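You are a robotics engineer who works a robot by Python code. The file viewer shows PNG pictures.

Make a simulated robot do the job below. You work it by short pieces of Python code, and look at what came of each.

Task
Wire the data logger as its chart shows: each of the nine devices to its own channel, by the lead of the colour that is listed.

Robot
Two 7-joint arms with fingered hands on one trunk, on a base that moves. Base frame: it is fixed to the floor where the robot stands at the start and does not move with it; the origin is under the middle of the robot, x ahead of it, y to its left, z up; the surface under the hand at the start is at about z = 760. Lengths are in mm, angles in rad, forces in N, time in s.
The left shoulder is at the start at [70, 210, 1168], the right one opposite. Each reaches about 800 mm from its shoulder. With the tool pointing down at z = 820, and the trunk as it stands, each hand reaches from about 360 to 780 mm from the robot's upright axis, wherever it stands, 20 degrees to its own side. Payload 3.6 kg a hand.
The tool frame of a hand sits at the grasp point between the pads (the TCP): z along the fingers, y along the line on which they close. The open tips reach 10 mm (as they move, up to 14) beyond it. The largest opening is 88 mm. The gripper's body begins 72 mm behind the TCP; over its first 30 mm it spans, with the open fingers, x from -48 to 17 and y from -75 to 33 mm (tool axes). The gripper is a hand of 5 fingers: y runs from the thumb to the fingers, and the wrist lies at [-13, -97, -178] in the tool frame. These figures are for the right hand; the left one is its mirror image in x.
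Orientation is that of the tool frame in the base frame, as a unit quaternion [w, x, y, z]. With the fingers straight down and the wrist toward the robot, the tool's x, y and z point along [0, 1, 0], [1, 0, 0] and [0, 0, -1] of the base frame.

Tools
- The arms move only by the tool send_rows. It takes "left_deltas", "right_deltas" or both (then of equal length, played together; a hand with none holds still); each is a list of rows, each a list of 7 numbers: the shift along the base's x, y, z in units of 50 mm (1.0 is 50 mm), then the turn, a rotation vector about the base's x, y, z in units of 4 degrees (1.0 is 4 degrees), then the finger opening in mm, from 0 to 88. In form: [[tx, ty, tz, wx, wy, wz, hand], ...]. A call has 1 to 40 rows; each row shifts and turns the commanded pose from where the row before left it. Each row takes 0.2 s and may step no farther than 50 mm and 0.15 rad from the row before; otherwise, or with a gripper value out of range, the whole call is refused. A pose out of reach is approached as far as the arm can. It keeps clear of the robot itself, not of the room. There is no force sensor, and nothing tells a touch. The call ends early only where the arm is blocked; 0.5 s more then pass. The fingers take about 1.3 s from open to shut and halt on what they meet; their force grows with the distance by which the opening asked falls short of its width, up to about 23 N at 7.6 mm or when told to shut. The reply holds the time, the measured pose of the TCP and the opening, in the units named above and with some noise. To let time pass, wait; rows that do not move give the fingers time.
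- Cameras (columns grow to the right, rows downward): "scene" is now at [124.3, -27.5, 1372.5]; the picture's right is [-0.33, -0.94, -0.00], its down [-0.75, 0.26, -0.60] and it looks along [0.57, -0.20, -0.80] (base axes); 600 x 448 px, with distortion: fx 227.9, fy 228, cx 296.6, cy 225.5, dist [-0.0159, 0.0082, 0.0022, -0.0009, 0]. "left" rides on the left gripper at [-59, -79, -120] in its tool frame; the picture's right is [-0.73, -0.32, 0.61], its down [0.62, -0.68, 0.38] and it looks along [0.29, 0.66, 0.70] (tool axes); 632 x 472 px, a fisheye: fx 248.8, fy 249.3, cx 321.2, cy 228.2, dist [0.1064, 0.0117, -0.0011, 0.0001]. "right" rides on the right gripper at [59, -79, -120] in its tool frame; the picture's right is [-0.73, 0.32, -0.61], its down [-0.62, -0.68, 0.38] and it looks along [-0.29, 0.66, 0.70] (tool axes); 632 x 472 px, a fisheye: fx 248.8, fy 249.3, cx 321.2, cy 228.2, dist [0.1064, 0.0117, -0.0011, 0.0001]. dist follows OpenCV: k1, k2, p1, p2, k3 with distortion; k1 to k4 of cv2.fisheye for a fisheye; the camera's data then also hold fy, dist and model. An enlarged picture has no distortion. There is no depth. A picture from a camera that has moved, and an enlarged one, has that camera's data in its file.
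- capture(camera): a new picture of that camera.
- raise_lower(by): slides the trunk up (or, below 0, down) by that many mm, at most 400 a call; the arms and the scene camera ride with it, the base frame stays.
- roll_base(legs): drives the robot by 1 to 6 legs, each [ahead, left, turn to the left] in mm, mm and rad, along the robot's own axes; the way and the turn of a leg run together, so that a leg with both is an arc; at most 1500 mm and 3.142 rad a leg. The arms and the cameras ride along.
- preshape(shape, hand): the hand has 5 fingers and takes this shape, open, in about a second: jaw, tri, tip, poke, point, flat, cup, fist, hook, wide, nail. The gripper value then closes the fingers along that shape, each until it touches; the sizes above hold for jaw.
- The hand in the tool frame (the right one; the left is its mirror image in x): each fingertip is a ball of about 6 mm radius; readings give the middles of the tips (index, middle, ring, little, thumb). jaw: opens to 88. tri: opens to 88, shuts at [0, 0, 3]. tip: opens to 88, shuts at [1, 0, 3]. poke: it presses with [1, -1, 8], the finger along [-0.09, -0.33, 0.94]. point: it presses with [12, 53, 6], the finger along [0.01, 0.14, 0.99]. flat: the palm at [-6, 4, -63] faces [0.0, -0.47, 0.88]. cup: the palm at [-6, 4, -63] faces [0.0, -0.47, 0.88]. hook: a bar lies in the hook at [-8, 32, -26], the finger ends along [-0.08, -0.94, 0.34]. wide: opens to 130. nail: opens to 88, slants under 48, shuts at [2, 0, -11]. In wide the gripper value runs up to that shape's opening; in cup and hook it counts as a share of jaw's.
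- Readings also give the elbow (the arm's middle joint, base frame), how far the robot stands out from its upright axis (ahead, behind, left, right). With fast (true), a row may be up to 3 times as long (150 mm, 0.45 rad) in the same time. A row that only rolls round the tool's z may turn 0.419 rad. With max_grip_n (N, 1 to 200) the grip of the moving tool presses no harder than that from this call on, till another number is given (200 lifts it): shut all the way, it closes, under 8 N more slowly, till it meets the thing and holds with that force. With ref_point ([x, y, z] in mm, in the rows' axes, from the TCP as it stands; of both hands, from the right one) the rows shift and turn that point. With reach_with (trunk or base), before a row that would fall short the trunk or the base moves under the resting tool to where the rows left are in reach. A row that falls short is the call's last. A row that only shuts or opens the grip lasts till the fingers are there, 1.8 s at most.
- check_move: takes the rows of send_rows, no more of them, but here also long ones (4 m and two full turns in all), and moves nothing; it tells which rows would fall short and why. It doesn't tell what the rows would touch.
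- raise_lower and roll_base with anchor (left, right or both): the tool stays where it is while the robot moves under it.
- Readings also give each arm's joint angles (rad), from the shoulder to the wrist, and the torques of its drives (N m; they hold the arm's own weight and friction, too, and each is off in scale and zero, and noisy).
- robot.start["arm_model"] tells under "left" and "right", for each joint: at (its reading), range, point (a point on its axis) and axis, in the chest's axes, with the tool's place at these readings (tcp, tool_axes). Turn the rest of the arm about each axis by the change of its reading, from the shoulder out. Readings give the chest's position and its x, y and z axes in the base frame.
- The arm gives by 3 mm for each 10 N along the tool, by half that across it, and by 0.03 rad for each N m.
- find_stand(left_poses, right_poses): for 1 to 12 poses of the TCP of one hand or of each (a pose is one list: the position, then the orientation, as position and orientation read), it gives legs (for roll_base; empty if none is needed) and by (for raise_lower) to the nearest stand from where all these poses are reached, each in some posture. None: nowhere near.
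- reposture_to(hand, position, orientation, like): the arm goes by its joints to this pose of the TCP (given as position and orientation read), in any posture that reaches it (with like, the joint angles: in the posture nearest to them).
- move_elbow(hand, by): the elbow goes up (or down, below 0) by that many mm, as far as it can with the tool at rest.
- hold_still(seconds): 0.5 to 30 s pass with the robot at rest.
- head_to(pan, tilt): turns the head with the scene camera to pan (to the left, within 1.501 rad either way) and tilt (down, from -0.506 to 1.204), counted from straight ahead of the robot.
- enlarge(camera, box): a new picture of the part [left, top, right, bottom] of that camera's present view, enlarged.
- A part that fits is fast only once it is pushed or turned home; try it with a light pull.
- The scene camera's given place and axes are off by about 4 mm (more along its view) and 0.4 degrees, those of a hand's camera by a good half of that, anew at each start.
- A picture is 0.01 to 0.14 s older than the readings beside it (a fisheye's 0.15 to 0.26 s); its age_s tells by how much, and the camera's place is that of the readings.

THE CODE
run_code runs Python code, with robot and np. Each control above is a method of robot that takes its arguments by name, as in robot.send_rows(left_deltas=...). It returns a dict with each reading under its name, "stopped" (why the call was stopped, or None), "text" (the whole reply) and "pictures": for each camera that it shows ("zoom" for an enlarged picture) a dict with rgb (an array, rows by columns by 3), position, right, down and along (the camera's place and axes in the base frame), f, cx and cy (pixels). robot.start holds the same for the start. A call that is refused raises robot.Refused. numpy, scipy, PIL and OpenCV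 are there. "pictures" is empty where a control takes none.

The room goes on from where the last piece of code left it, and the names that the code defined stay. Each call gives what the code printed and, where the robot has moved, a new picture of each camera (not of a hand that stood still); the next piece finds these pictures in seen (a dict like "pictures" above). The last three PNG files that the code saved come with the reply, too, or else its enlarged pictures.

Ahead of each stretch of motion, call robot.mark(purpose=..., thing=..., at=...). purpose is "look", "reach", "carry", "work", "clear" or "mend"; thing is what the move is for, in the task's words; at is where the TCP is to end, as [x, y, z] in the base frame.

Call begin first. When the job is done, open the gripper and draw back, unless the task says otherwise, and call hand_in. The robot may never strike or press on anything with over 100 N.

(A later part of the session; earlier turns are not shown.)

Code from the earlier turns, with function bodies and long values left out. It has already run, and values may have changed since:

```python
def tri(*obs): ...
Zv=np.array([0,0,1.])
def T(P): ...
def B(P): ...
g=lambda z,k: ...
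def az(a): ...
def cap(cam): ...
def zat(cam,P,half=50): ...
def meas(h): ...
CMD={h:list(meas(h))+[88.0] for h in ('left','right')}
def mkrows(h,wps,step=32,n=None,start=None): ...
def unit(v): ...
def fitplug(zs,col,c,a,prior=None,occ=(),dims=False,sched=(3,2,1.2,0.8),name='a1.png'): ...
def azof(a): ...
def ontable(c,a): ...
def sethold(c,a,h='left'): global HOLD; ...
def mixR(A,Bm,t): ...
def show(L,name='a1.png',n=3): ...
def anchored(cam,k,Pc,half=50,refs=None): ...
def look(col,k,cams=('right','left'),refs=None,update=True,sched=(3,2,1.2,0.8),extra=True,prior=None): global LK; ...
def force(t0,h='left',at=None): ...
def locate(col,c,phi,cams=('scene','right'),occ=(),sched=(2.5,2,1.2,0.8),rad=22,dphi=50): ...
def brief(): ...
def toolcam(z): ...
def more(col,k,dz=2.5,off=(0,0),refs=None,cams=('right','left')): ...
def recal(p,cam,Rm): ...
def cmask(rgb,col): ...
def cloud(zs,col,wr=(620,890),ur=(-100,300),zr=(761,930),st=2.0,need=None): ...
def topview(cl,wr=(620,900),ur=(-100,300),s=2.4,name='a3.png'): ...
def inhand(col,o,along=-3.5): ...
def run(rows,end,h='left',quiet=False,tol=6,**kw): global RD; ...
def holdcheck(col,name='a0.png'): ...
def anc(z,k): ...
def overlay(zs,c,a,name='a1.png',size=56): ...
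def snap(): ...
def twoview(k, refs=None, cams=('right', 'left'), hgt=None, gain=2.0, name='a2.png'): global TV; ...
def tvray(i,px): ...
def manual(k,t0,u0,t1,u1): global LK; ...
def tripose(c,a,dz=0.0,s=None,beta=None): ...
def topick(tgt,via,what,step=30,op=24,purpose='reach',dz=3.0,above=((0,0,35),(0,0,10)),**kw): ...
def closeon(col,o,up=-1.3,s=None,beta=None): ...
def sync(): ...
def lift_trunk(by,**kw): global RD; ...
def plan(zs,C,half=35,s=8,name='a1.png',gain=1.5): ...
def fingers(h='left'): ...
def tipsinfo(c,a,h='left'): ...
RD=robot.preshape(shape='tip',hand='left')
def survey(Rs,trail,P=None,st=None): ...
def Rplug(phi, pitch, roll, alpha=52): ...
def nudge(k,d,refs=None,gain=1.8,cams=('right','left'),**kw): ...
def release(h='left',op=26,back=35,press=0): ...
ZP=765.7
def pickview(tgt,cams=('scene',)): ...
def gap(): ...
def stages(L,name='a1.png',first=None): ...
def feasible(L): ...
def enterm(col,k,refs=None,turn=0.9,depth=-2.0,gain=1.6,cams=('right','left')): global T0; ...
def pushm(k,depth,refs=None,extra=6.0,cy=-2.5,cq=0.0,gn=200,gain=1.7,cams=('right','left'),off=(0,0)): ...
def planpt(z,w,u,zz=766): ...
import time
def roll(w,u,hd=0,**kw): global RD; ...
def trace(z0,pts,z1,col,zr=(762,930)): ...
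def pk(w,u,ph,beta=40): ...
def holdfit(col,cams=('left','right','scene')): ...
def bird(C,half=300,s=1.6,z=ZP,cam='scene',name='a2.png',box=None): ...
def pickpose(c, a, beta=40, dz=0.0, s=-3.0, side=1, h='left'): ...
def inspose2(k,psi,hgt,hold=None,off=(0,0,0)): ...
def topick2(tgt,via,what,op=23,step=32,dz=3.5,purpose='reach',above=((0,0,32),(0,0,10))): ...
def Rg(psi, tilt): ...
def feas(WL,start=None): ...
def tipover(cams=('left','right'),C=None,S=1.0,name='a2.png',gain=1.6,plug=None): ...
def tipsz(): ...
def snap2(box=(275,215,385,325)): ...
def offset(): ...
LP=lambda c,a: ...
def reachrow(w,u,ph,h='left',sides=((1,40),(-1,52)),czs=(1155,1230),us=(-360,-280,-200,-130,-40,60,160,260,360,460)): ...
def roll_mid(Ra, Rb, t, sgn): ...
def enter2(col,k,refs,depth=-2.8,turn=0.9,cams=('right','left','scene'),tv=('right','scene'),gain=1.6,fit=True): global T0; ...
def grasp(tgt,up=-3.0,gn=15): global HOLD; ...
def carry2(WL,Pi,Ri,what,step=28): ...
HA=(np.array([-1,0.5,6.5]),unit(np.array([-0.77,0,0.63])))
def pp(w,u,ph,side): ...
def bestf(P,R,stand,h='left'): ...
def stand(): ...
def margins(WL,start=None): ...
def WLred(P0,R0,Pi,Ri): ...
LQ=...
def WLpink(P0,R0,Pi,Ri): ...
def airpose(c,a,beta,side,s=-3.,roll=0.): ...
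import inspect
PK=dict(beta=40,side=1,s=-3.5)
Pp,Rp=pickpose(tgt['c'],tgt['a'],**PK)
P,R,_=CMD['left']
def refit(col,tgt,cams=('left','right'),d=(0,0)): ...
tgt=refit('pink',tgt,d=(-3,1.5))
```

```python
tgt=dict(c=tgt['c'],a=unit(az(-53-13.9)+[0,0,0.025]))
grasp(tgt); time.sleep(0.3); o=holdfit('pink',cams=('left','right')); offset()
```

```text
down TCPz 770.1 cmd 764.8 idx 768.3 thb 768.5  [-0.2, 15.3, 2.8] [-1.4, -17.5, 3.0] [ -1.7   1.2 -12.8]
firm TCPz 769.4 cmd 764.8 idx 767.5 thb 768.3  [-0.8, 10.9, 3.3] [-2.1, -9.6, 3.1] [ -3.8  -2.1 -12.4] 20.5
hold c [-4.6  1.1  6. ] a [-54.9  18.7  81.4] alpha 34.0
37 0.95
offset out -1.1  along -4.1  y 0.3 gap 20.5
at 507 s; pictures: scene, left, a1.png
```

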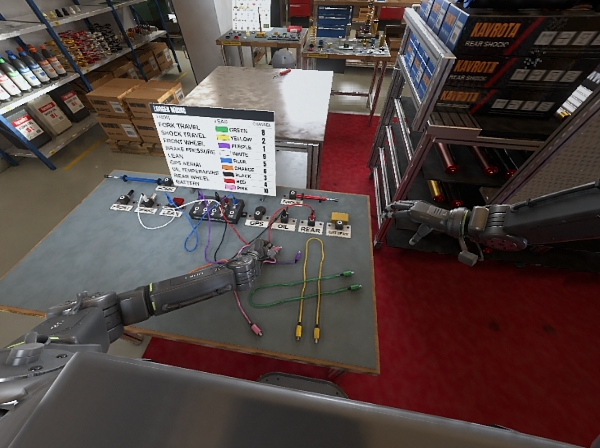

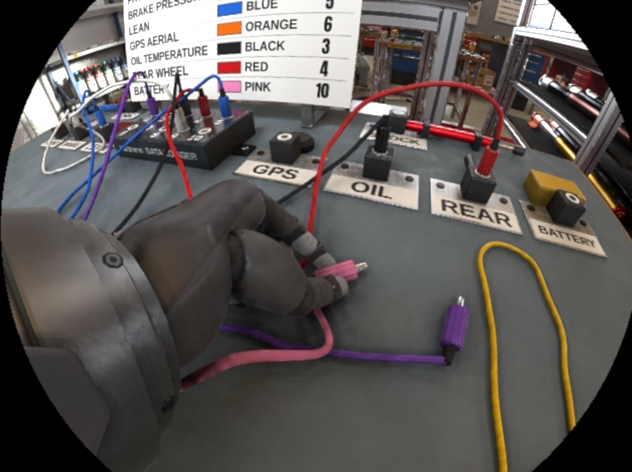

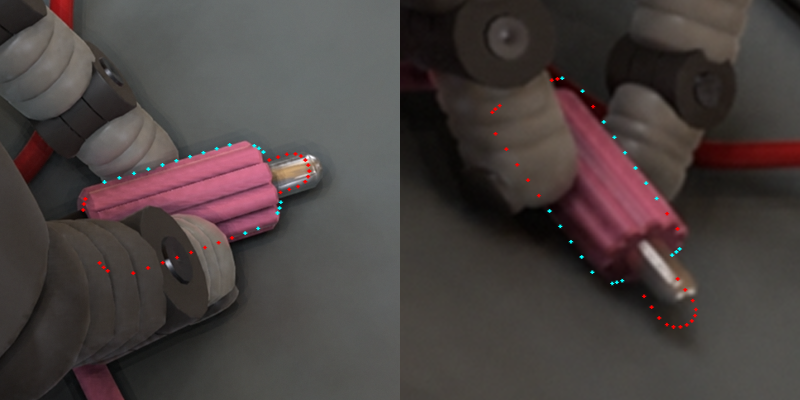

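```python
HOLD=(HA[0].copy(),HA[1].copy()); k='BATTERY'; RF=['BATTERY']
P,R,_=CMD['left']; Pi,Ri=inspose2(k,-80,9)
WL=[(P+B([0,-2,22]),R),(B([672,-200,840]),mixR(R,Ri,0.2)),(B([715,-300,862]),mixR(R,Ri,0.65)),(B([775,-365,852]),mixR(R,Ri,0.95)),(Pi+B([-3,0,16]),Ri)]
print(margins(WL+[(Pi,Ri)]))
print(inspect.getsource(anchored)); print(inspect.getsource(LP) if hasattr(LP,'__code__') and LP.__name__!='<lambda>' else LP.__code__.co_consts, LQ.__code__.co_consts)
```

```text
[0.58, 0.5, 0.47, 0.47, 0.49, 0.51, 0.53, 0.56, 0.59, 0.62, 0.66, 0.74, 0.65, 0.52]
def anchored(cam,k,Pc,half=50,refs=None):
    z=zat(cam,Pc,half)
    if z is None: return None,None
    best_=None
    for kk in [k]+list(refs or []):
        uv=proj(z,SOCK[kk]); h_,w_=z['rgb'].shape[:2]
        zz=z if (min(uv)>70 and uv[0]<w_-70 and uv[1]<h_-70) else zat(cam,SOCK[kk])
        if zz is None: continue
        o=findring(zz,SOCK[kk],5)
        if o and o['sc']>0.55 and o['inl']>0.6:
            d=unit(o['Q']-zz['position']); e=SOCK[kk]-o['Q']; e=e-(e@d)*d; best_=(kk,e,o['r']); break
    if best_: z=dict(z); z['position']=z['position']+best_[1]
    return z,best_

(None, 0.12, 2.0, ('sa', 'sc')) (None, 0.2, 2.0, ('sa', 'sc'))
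at 507 s; pictures: none, as the robot has not moved
```

```python
RF=['REAR']
carry2(WL,Pi,Ri,'pink plug to BATTERY',step=26)
look('pink',k,cams=('right','left','scene'),refs=RF,prior=LQ); offset(); twoview(k,RF,cams=('right','left','scene'))
```

```text
left T [ 800.4 -376.   822.8] err(T) [-0.   0.3 -1.1] rot [3.1 1.5 0.9] grip 0.1 q [1.23, 0.11, -1.95, 1.09, 0.03, -0.42, 0.54] t 516.2 chest z 1204.8 
TCPz 822.8 cmd 823.9 idx 819.7 thb 827.8  [-4.7, -9.4, -0.8] [5.7, 4.7, -1.0] -14.1
right ring ('BATTERY', array([-0.9, -1.4, -2.1]), np.float64(7.71)); left ring ('BATTERY', array([-0.1,  0.2, -0.3]), np.float64(7.67)); scene ring None; 
hold c [-0.6  2.5  7.1] a [-77.9  -1.7  62.6] alpha 51.2
tip-sock [ 0.7 -1.1  7.8] tilt% [-1.4  1.8] n 1 1.0
offset out 3.0  along -5.7  y -3.2 gap -14.1
right ('BATTERY', array([-0.9, -1.4, -2.1])) left ('BATTERY', array([-0.1,  0.1, -0.3])) scene None
at 516 s; pictures: scene, left, a1.png, a2.png
```

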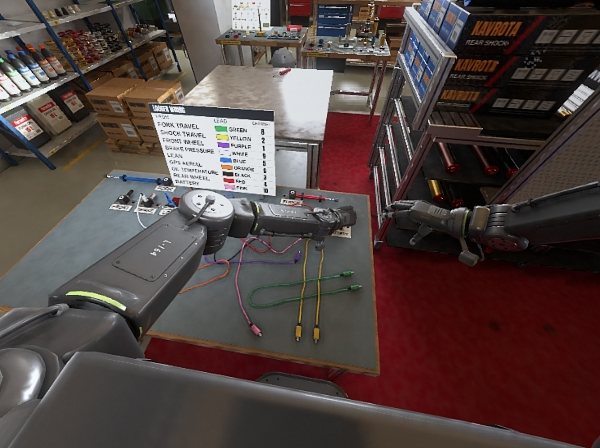

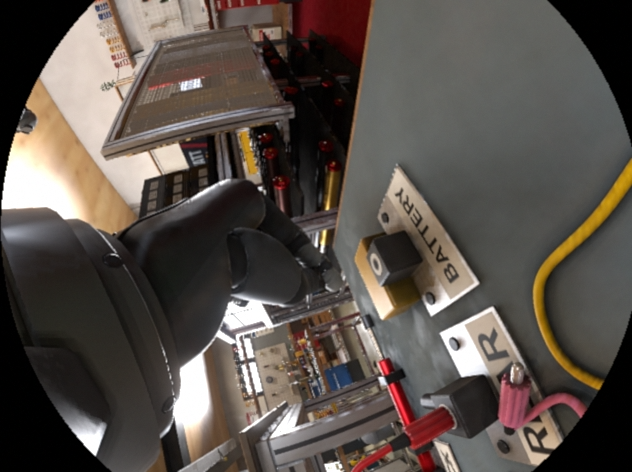

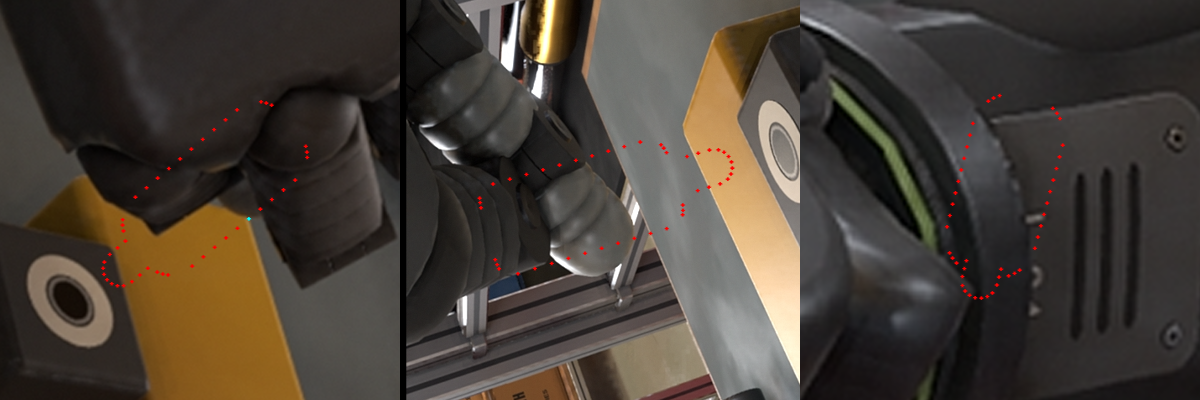

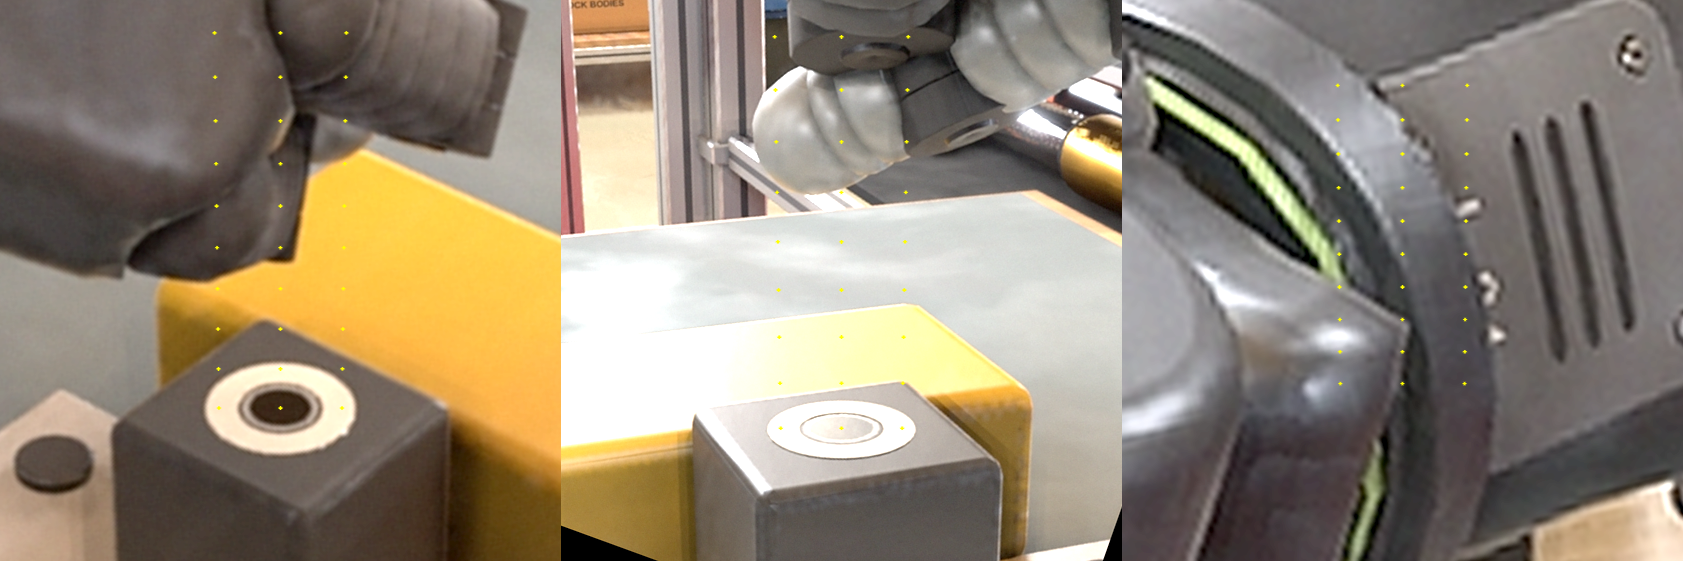

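```python
cap('left');cap('right');cap('scene'); C=B([775,-275,768])
zs=[zat('left',C,60),zat('right',C,50),zat('scene',C,50)]
show(zs,'a1.png'); plan(zs[:2],C,half=50,s=6,name='a2.png'); bird((650,-200),half=230,s=2.4,name='a3.png')
```

```text
at 516 s; pictures: a1.png, a2.png, a3.png
```

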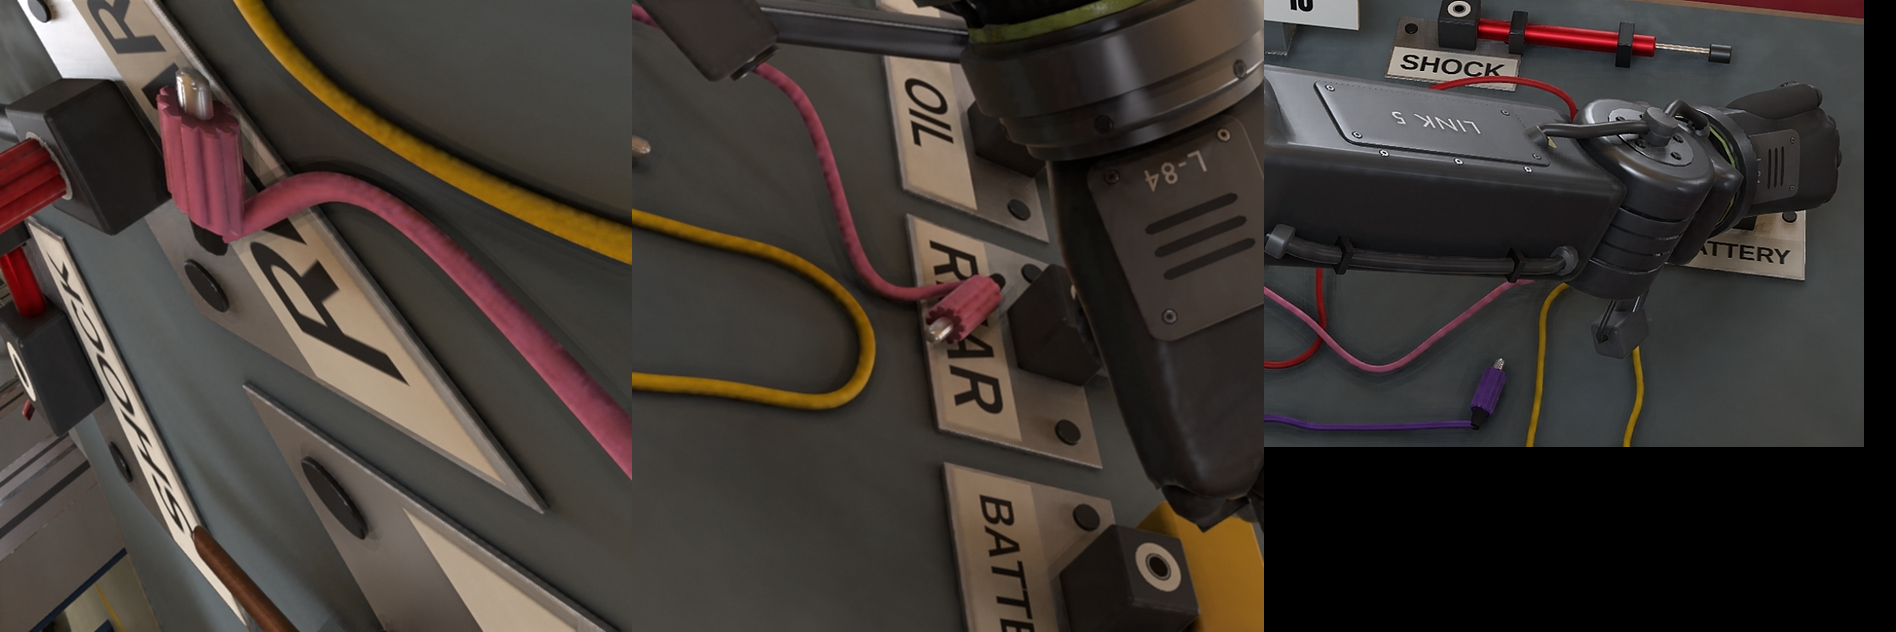

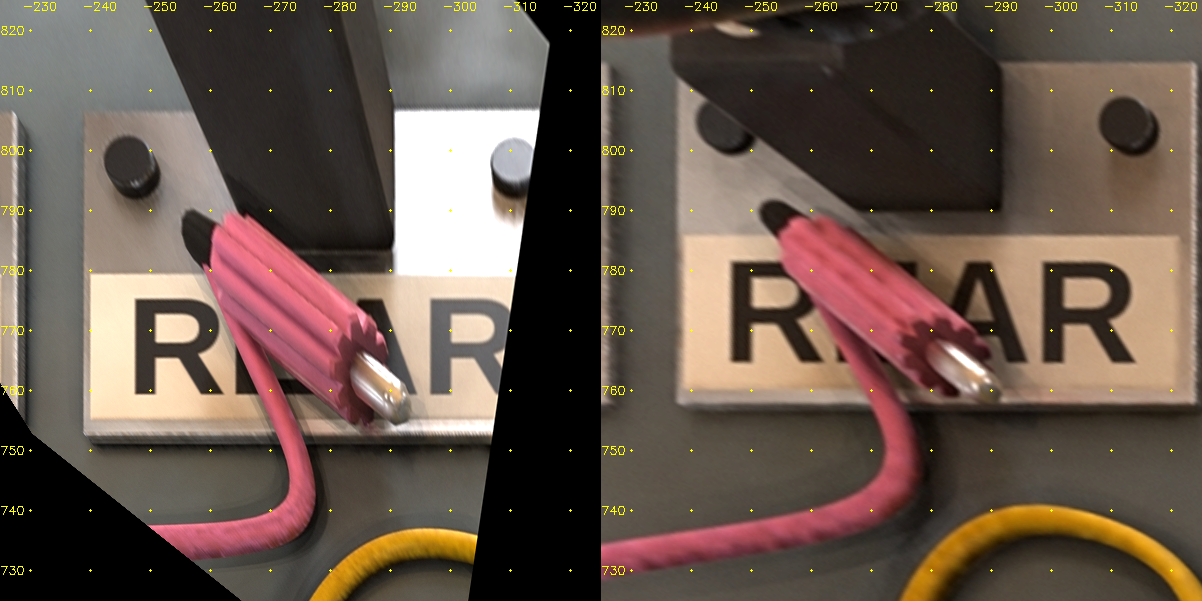

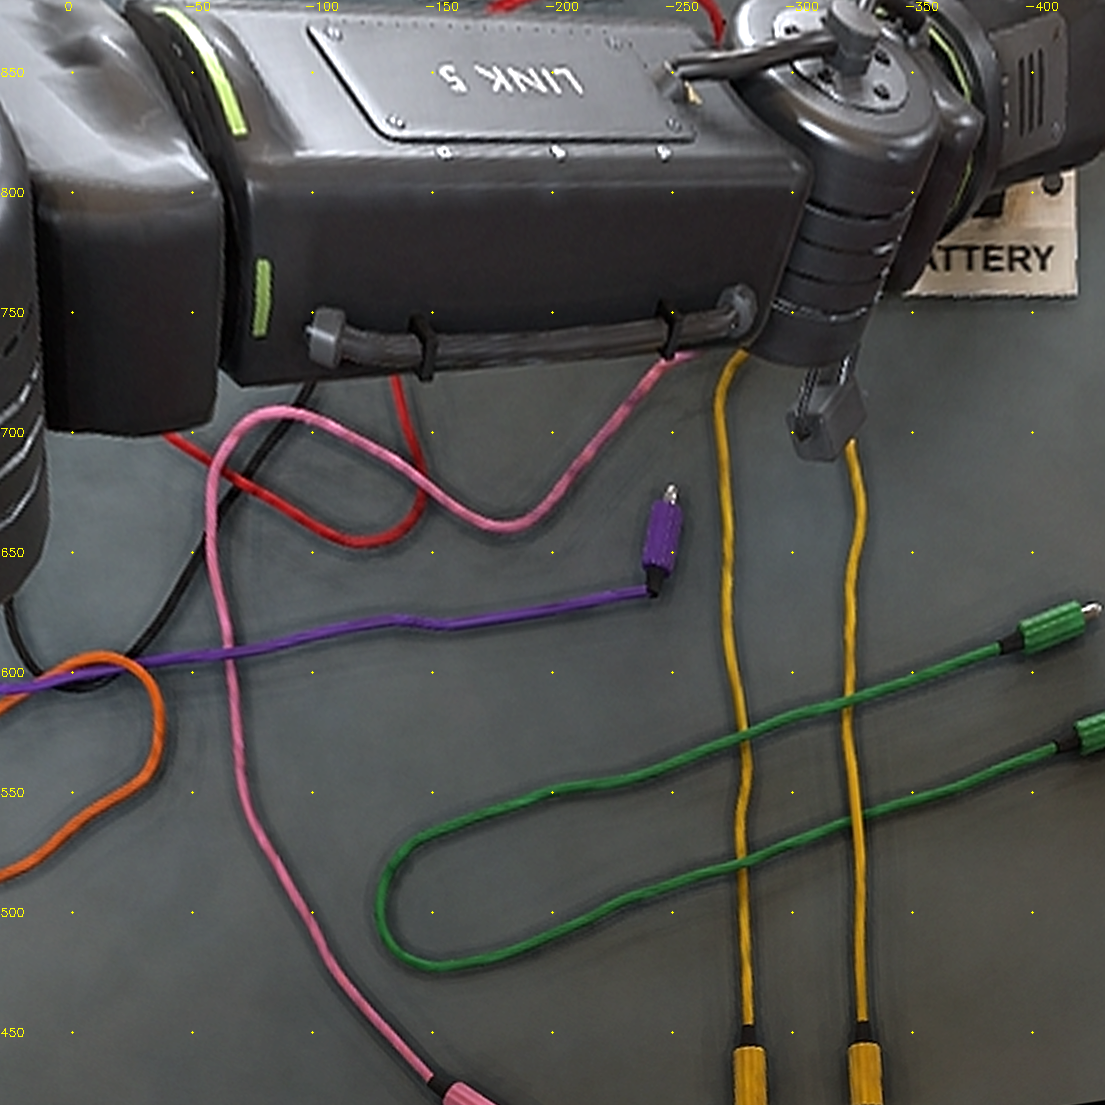

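```python
C=B([745,-250,768]); zl=toolcam(zat('left',C,90)); zr=zat('right',C,60)
zr2,b=anchored('right','BATTERY',C,half=60); print(b)
zl2,b=anchored('left','BATTERY',C,half=90); print(b)
X=cloud([zl2,zr2],'pink',wr=(690,800),ur=(-300,-200),zr=(756,800),st=1.0)
for w in range(700,795,6):
    m=(abs(X[:,0]-w)<1.5)
    if m.any(): print(w,X[m].mean(0).round(1),X[m].min(0)[1:],X[m].max(0)[1:],m.sum())
C=B([680,-130,770]); zs=[anchored('right','BATTERY',C,half=50)[0],zat('scene',C,50)]
X2=cloud(zs,'pink',wr=(600,730),ur=(-240,-40),zr=(752,820),st=1.5)
for u in range(-230,-50,12):
    m=(abs(X2[:,1]-u)<2)&(X2[:,0]>650)
    if m.any(): print(u,X2[m].mean(0).round(1),X2[m].min(0)[2],X2[m].max(0)[2],m.sum())
show([zl2,zr2]+zs,'a1.png',n=2)
```

```text
('BATTERY', array([-1.2, -1.2, -2. ]), np.float64(7.72302511751971))
('BATTERY', array([-0. ,  0.1, -0.3]), np.float64(7.66928573336178))
712 [ 712.  -274.9  793.9] [-278.  792.] [-272.  795.] 15
718 [ 718.  -270.8  787. ] [-275.  785.] [-267.  789.] 20
-218 [ 658.5 -218.1  808.1] 806.0 810.5 12
-206 [ 664.9 -206.1  781.7] 773.0 797.0 56
-194 [ 660.9 -194.3  771.9] 765.5 782.0 73
-182 [ 662.1 -182.2  763.5] 758.0 770.0 46
-170 [ 666.2 -170.2  757.9] 752.0 768.5 60
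-158 [ 670.5 -158.2  763.1] 758.0 767.0 24
-146 [ 666.  -146.3  794.8] 756.5 819.5 36
-134 [ 678.6 -134.2  786.4] 762.5 812.0 46
-122 [ 682.9 -122.2  789. ] 761.0 804.5 51
-110 [ 692.6 -110.3  784.1] 767.0 797.0 69
-98 [700.3 -98.2 775.9] 761.0 789.5 111
-86 [702.9 -86.2 771.1] 756.5 788.0 114
-74 [701.2 -74.3 768.3] 752.0 782.0 129
-62 [666.1 -62.3 774.3] 770.0 777.5 123
at 516 s; pictures: a1.png
```

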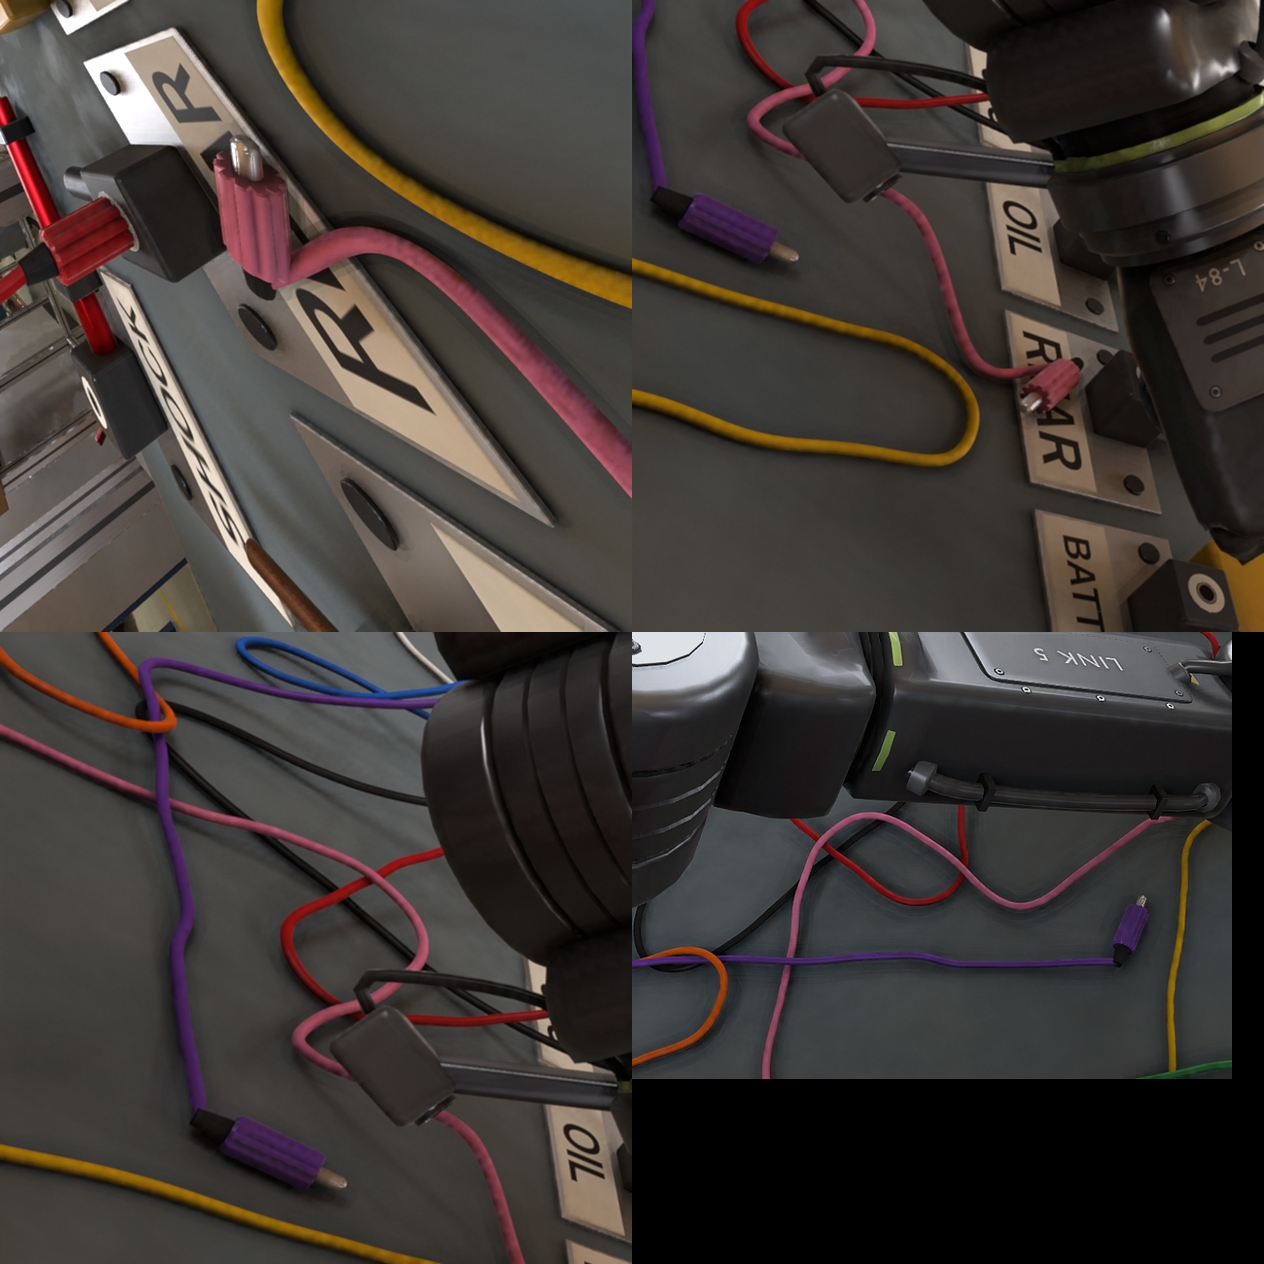

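```python
C=B([773,-274,768]); zs=[anchored('right','BATTERY',C,half=45)[0],anchored('left','BATTERY',C,half=60)[0]]
o=fitplug(zs,'pink',C,unit(az(-133-13.9)),prior=lambda c,a:np.array([(c[2]-768)/1.0,a[2]/0.1]),sched=(3,2,1.2,0.8)); print(T(o['c']),azof(o['a'])+13.9,o['a'][2],o['n'],o['inl'])
for beta in (-30,-40,-45):
    Pp,Rp=pickpose(o['c'],o['a'],beta=beta,side=1,s=3,dz=2); print(beta,bestf(Pp,Rp,stand())[0])
for hd in (-60,-75,-90):
    print(hd,[round(bestf(*pickpose(B([705,-400,0]),az(hd-13.9),beta=b,side=1,s=3),stand())[0],2) for b in (-40,-20,0,20,33)])
b=np.radians(33); H=(np.array([-1,0.5,6.]),np.array([-np.cos(b),0,np.sin(b)]))
print([(p,round(bestf(*inspose2('BATTERY',p,0,hold=H),stand())[0],2)) for p in (-30,-45,-60,-75,-90,-105)])
```

```text
[ 772.3 -275.3  767. ] -130.6711071637 -0.011619865550341826 47 0.79
-30 0.6036116210288438
-40 0.5140430828848435
-45 0.4706722892368545
-60 [-9, -9, 0.09, 0.31, 0.39]
-75 [-9, -9, 0.22, 0.44, 0.56]
-90 [-9, 0.04, 0.33, 0.52, 0.61]
[(-30, -9), (-45, 0.11), (-60, 0.34), (-75, 0.48), (-90, 0.55), (-105, 0.56)]
at 516 s; pictures: a1.png
```

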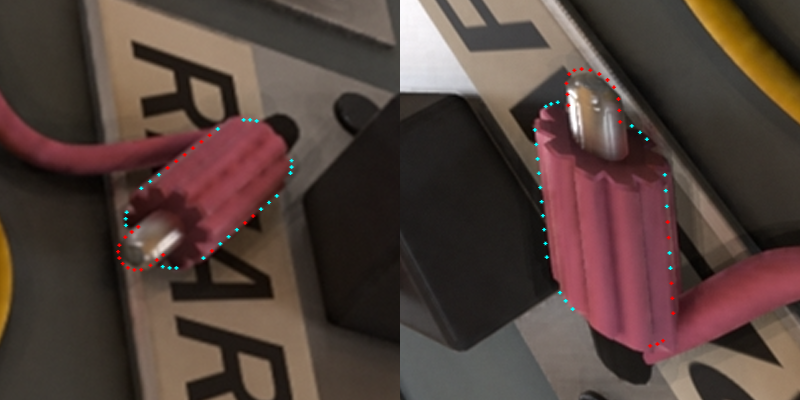

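```python
tgt=dict(c=o['c'].copy(),a=unit(az(azof(o['a']))))
PK=dict(beta=-38,side=1,s=1.0)
Pp,Rp=pickpose(tgt['c'],tgt['a'],dz=4.5,**PK); Pp=Pp-1.0*Rp[:,1]
P,R,_=CMD['left']
WL=[(B([772,-352,832]),mixR(R,Rp,0.35),20.),(Pp+B([-16,-14,34]),Rp,20.),(Pp+B([-3,-2,11]),Rp,20.)]
print(feas(WL+[(Pp,Rp,20.)]))
robot.mark(purpose='mend',thing='pink plug that slipped onto the REAR plate',at=[float(x) for x in Pp])
r1,e=mkrows('left',WL,20); r2,e=mkrows('left',[(Pp,Rp,20.)],5,start=e); run(r1+r2,e)
time.sleep(0.4); pickview(tgt,cams=('right','scene'))
```

```text
(True, 'every row is in reach')
left T [ 768.1 -274.6  772.2] err(T) [-1.3  1.8 -0.2] rot [ 1.8  3.7 -3. ] grip 18.0 q [1.12, 0.2, -1.85, 1.19, 0.2, -0.92, 0.79] t 520.6 chest z 1206.5 
index along -0.1 across 11.7 up 1.9; thumb along 0.2 across -21.0 up 2.9
at 521 s; pictures: scene, left, a1.png
```

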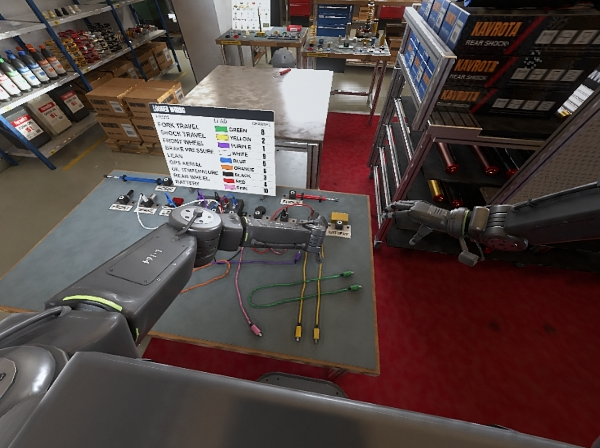

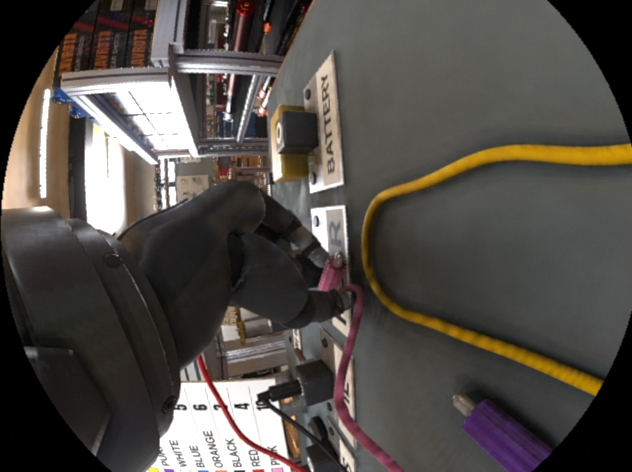

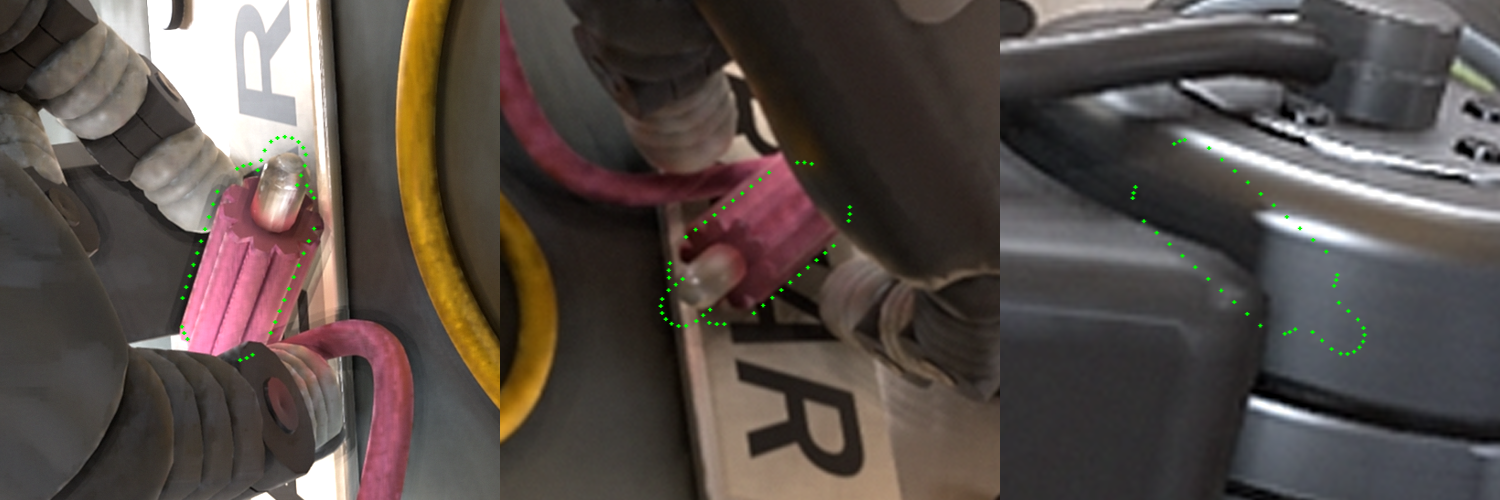

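```python
t0=RD['left_joint torques']; P,R,_=CMD['left']
rows,e=mkrows('left',[(P+[0,0,-4.0]+0.8*R[:,1],R,20.)],3.5); run(rows,e,quiet=True,tol=9); print(tipsz(),force(t0)[0])
run([[0,0,0,0,0,0,0.]]*2,(e[0],e[1],0.),max_grip_n=7,quiet=True,tol=9); print(tipsz(),force(t0)[0],gap())
time.sleep(0.3); pickview(tgt,cams=('right',))
```

```text
TCPz 771.4 cmd 768.4 idx 768.5 thb 769.0  [-0.1, 14.7, 3.6] [0.1, -17.4, 3.1] [ 1.4 -0.1 -7. ]
TCPz 771.0 cmd 768.4 idx 768.1 thb 769.8  [0.4, 12.8, 4.1] [0.7, -7.5, 2.0] [-2.   3.  -6.7] 20.3
index along -0.5 across 13.2 up 1.1; thumb along 0.4 across -7.1 up 2.9
at 523 s; pictures: scene, left, a1.png
```

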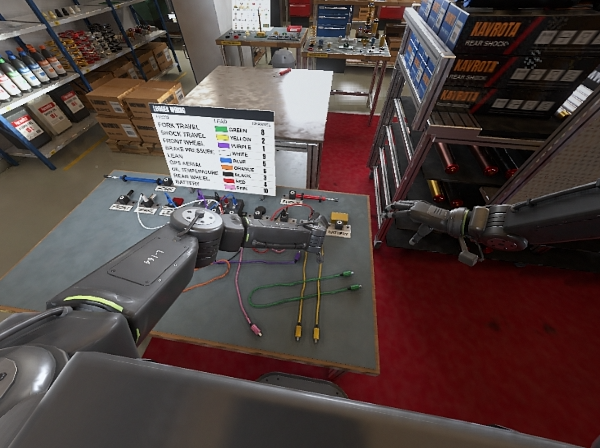

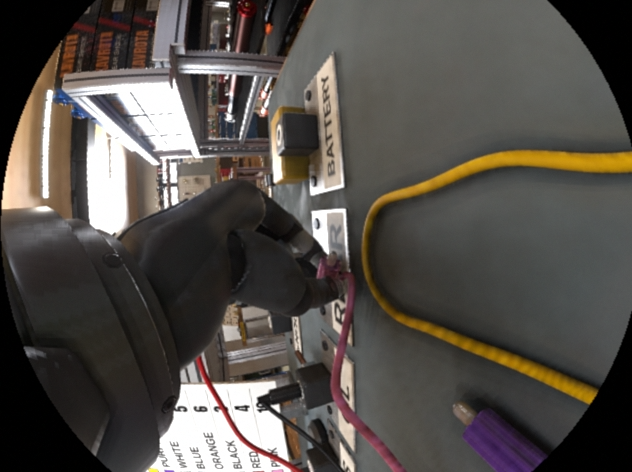

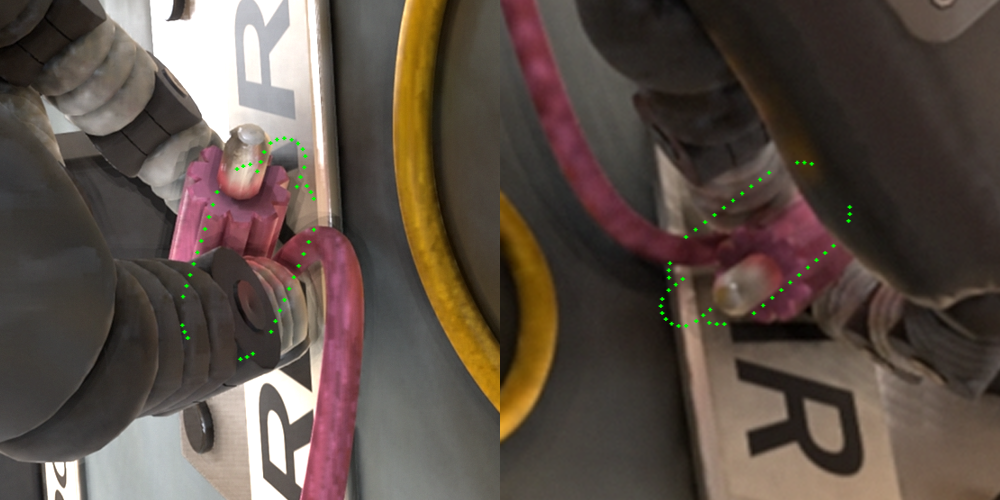

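```python
def pp(w,u,z,hd,beta,side=1):
    P,R=pickpose(B([w,u,0]),az(hd-13.9),beta=beta,side=side,s=0.,dz=z-ZP); return P,R
P,R,_=CMD['left']
WL=[(P+B([-3,-3,15]),R),pp(755,-292,796,-128,-35),pp(730,-345,800,-118,-21),pp(708,-392,795,-106,-6),pp(703,-400,780,-101,3)]
WL2=[pp(703,-402,770.5,-98,10)]
print(feas(WL+WL2),margins(WL+WL2))
robot.mark(purpose='mend',thing='pink plug, to clear bench for a fresh pinch',at=[float(x) for x in WL2[-1][0]])
r1,e=mkrows('left',WL,20); r2,e=mkrows('left',WL2,6,start=e); run(r1+r2,e); print(tipsz(),gap())
time.sleep(0.3); tipover(cams=('left','right','scene'))
```

```text
(True, 'every row is in reach') [0.54, 0.49, 0.47, 0.46, 0.45, 0.44, 0.42, 0.42, 0.4, 0.4, 0.42, 0.44, 0.46, 0.48]
left T [ 701.6 -400.   773. ] err(T) [-0.9  1.5 -0.3] rot [-3.4 -3.  -1.6] grip 3.5 q [0.94, 0.11, -1.5, 1.22, 0.39, -0.93, 1.32] t 528.3 chest z 1207.6 
TCPz 773.0 cmd 773.3 idx 770.2 thb 770.7  [-0.8, 8.5, 3.0] [1.3, -5.6, 2.1] 14.1
at 528 s; pictures: scene, left, a2.png
```

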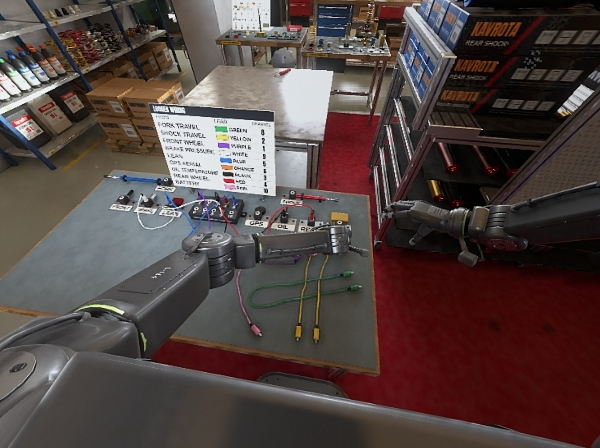

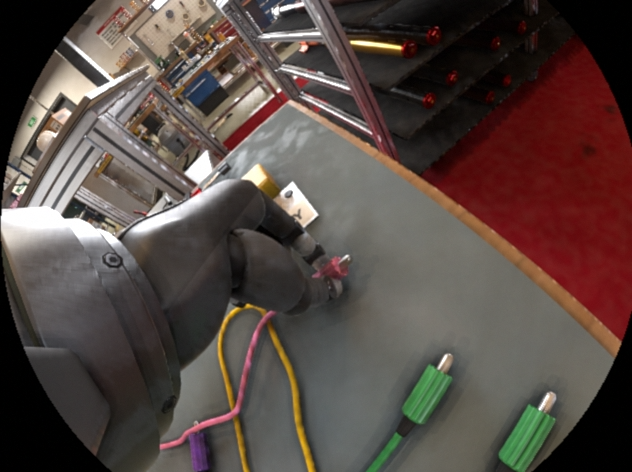

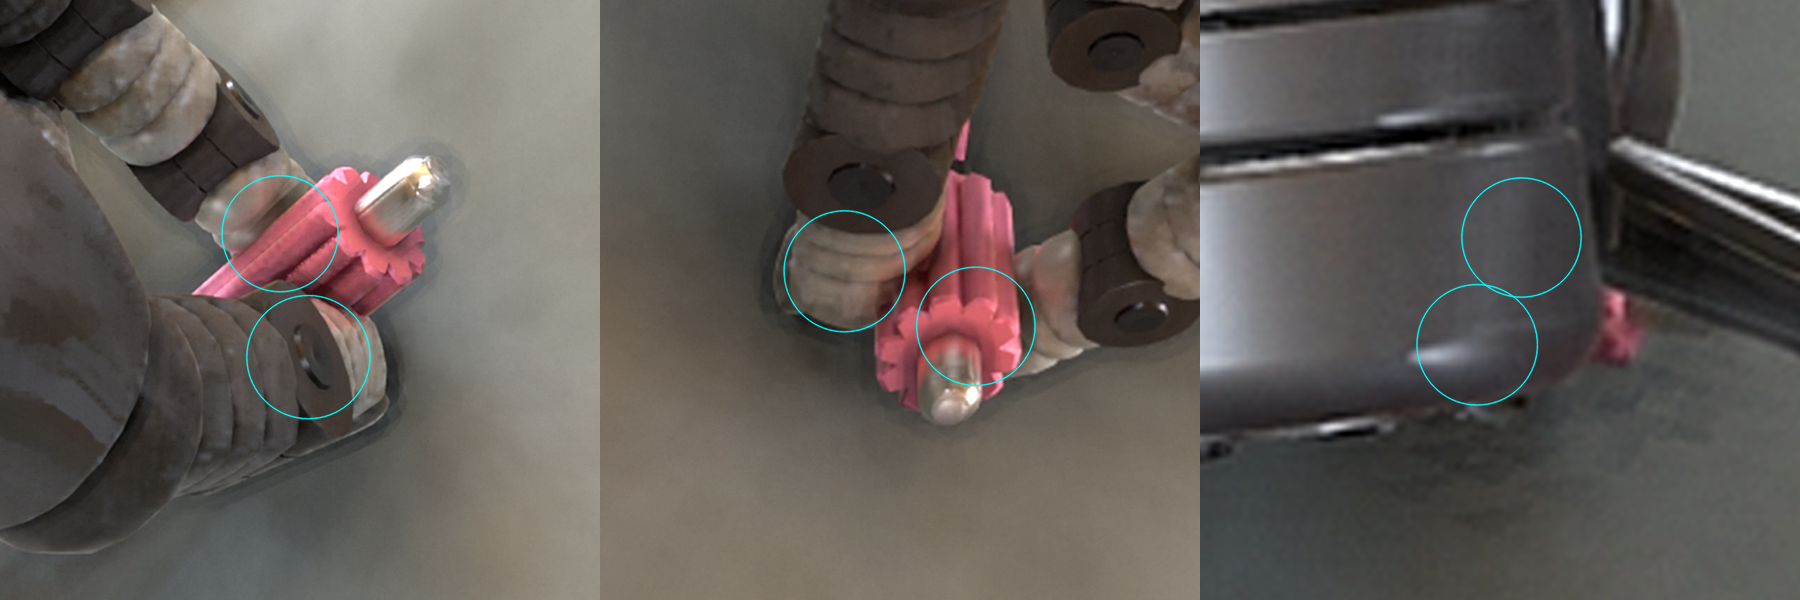

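```python
P,R=meas('left'); HOLD=(np.array([0,1.,3.]),unit(np.array([-1,0,-0.1])))
c=P+R@HOLD[0]; a=R@HOLD[1]; zs=[toolcam(zat('left',c,55)),zat('right',c,45)]
for pit in (0,20):
    a0=unit(az(-98-13.9)*np.cos(np.radians(pit))+Zv*np.sin(np.radians(pit)))
    o=fitplug(zs,'pink',c,a0,occ=fingers(),prior=lambda c_,a_:np.r_[(c_-c)/5,(a_-a0)/0.4],sched=(4,3,2,1.2,0.8),name='a1.png' if pit else 'a3.png'); print(T(o['c']),T(o['a']),o['n'],o['inl']); sethold(o['c'],o['a']); offset()
```

```text
[ 700.3 -401.7  775. ] [-0.3 -0.8  0.5] 18 0.94
hold c [-2.2 -1.1 -1.6] a [-91.6 -17.9 -35.9] alpha 111.4
offset out -2.7  along -4.2  y -2.4 gap 14.1
[ 700.9 -402.2  774.2] [-0.3 -0.7  0.6] 18 1.0
hold c [-2.5 -0.4 -0.8] a [-87.4 -23.5 -42.6] alpha 116.0
offset out -1.7  along -4.2  y -1.7 gap 14.1
at 528 s; pictures: a3.png, a1.png
```

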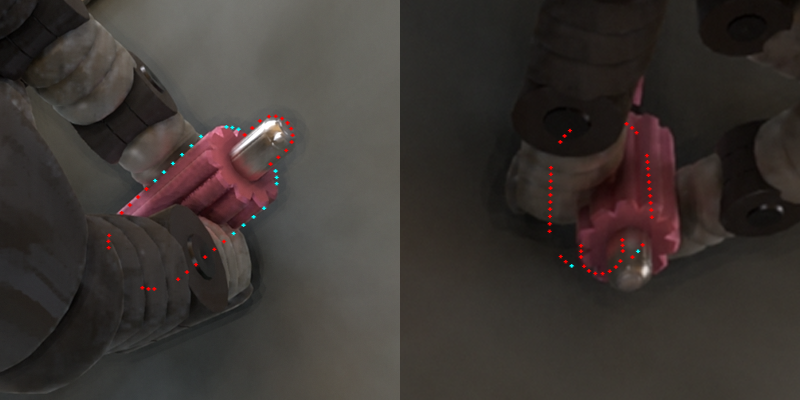

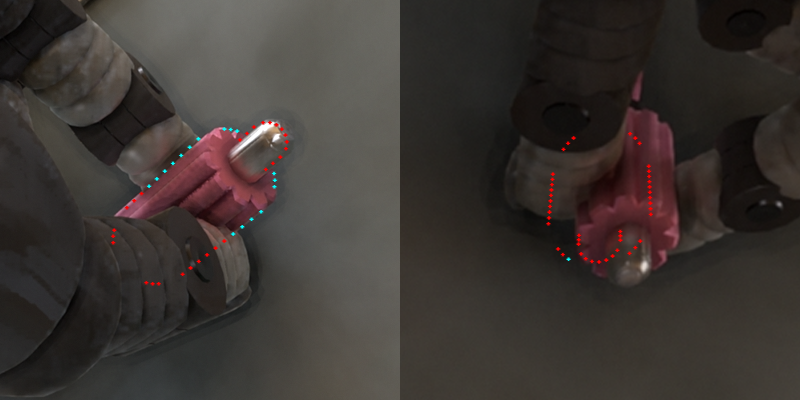

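```python
print([z['rgb'].shape for z in zs]); show([g(z,1.8) for z in zs],'a1.png')
```

```text
[(632, 632, 3), (632, 632, 3)]
at 528 s; pictures: a1.png
```

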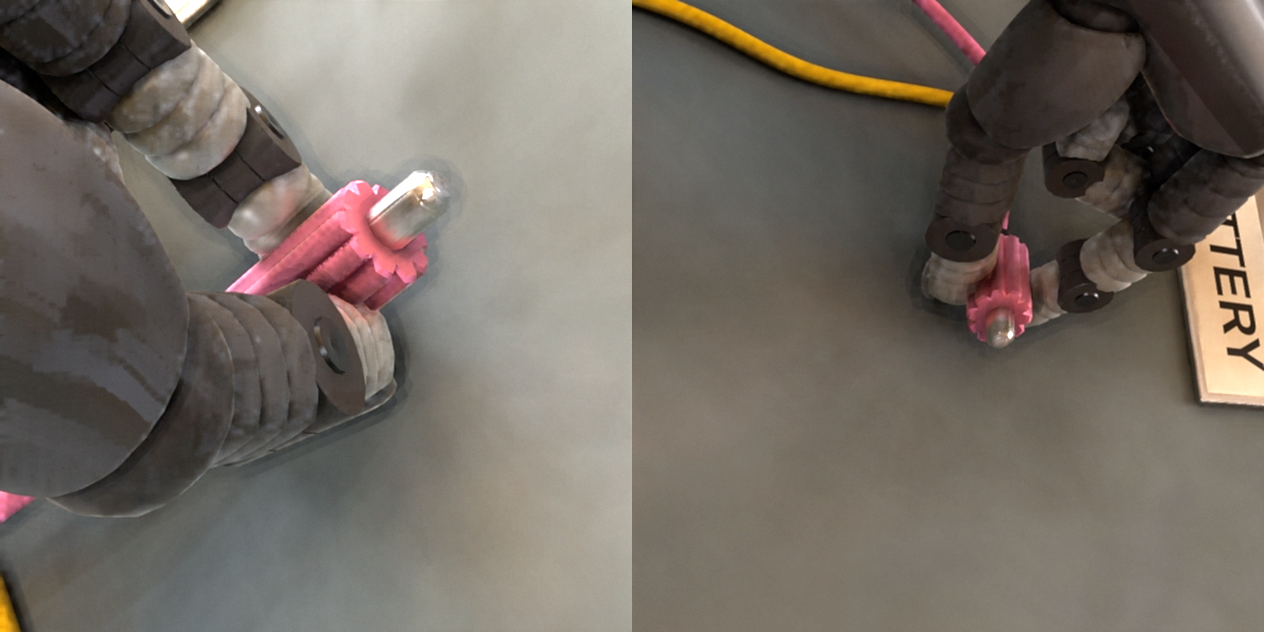

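```python
Xb,e1=tri((zs[0],(420,196)),(zs[1],(369,335))); Xf,e2=tri((zs[0],(389,228)),(zs[1],(368,318)))
print(T(Xb),e1,T(Xf),e2,T(Xb-Xf))
ft=np.array(RD['left_fingertips']); print(T(P+R@ft[0]),T(P+R@ft[4]))
zr=anchored('right','BATTERY',c,half=45); print(zr[1]); zs2=[zs[0],zr[0]]
Xb,e1=tri((zs2[0],(420,196)),(zs2[1],(369,335))); Xf,e2=tri((zs2[0],(389,228)),(zs2[1],(368,318)))
print(T(Xb),e1,T(Xf),e2,T(Xb-Xf))
a0=unit(Xb-Xf); c0=Xf-13*a0
o=fitplug(zs2,'pink',c0,a0,occ=(),prior=lambda c_,a_:np.r_[(c_-c0)/2,(a_-a0)/0.2],sched=(2,1.2,0.8)); print(T(o['c']),T(o['a'])*100,o['n'],o['inl']); sethold(o['c'],o['a']); offset()
```

```text
[ 699.9 -417.2  779.3] [1.6, 1.6] [ 700.5 -412.2  777.7] [1.8, 1.8] [-0.7 -5.   1.6]
[ 709.9 -402.5  770.2] [ 696.2 -398.3  770.7]
('BATTERY', array([-1.1, -1.5, -2.2]), np.float64(7.761324342020501))
[ 701.6 -417.   774.9] [0.6, 0.6] [ 702.3 -411.9  773.1] [0.8, 0.8] [-0.8 -5.2  1.8]
[ 706.  -400.1  767.5] [-20.3 -93.3  29.6] 47 0.79
hold c [1.5 4.3 5.4] a [-99.   -6.8 -12.4] alpha 97.2
offset out 2.4  along 1.8  y 2.8 gap 14.1
at 528 s; pictures: a1.png
```

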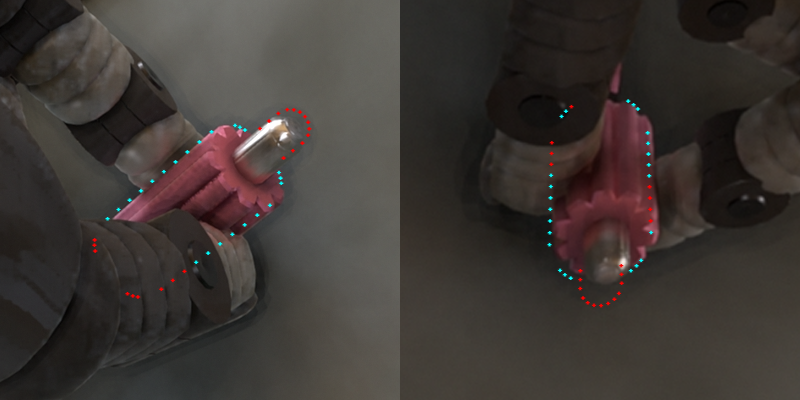

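```python
P,R,_=CMD['left']
P1,R1=pp(703,-401,767.5,-98,10)
robot.mark(purpose='mend',thing='pink plug, fresh pinch',at=[float(x) for x in pp(703,-398,769,-95,36)[0]])
rows,e=mkrows('left',[(P1,R1,0.)],4); run(rows+[[0,0,0,0,0,0,23.]],(e[0],e[1],23.),quiet=True)
WL=[pp(703,-399,771,-97,22)+(23.,),pp(703,-397,771,-95,36)+(23.,)]
rows,e=mkrows('left',WL,25); run(rows,e); time.sleep(0.4)
PK=dict(beta=36,side=1,s=-3.0)
tgt=refit('pink',dict(c=B([703,-399,ZP]),a=unit(az(-98-13.9)+[0,0,0.025])),cams=('left','right')); tipover(cams=('left','right','scene'))
```

```text
left T [ 702.2 -394.   773.3] err(T) [-0.4  1.3  0. ] rot [-1.6  0.1 -1.8] grip 24.1 q [0.8, 0.26, -1.37, 1.26, 0.46, -0.51, 1.41] t 532.5 chest z 1207.1 
[ 702.2 -398.2  767.9] phi -102.3 45 0.98
index along -4.8 across 18.0 up 2.5; thumb along -0.8 across -18.4 up 3.7
at 532 s; pictures: scene, left, a1.png, a2.png
```

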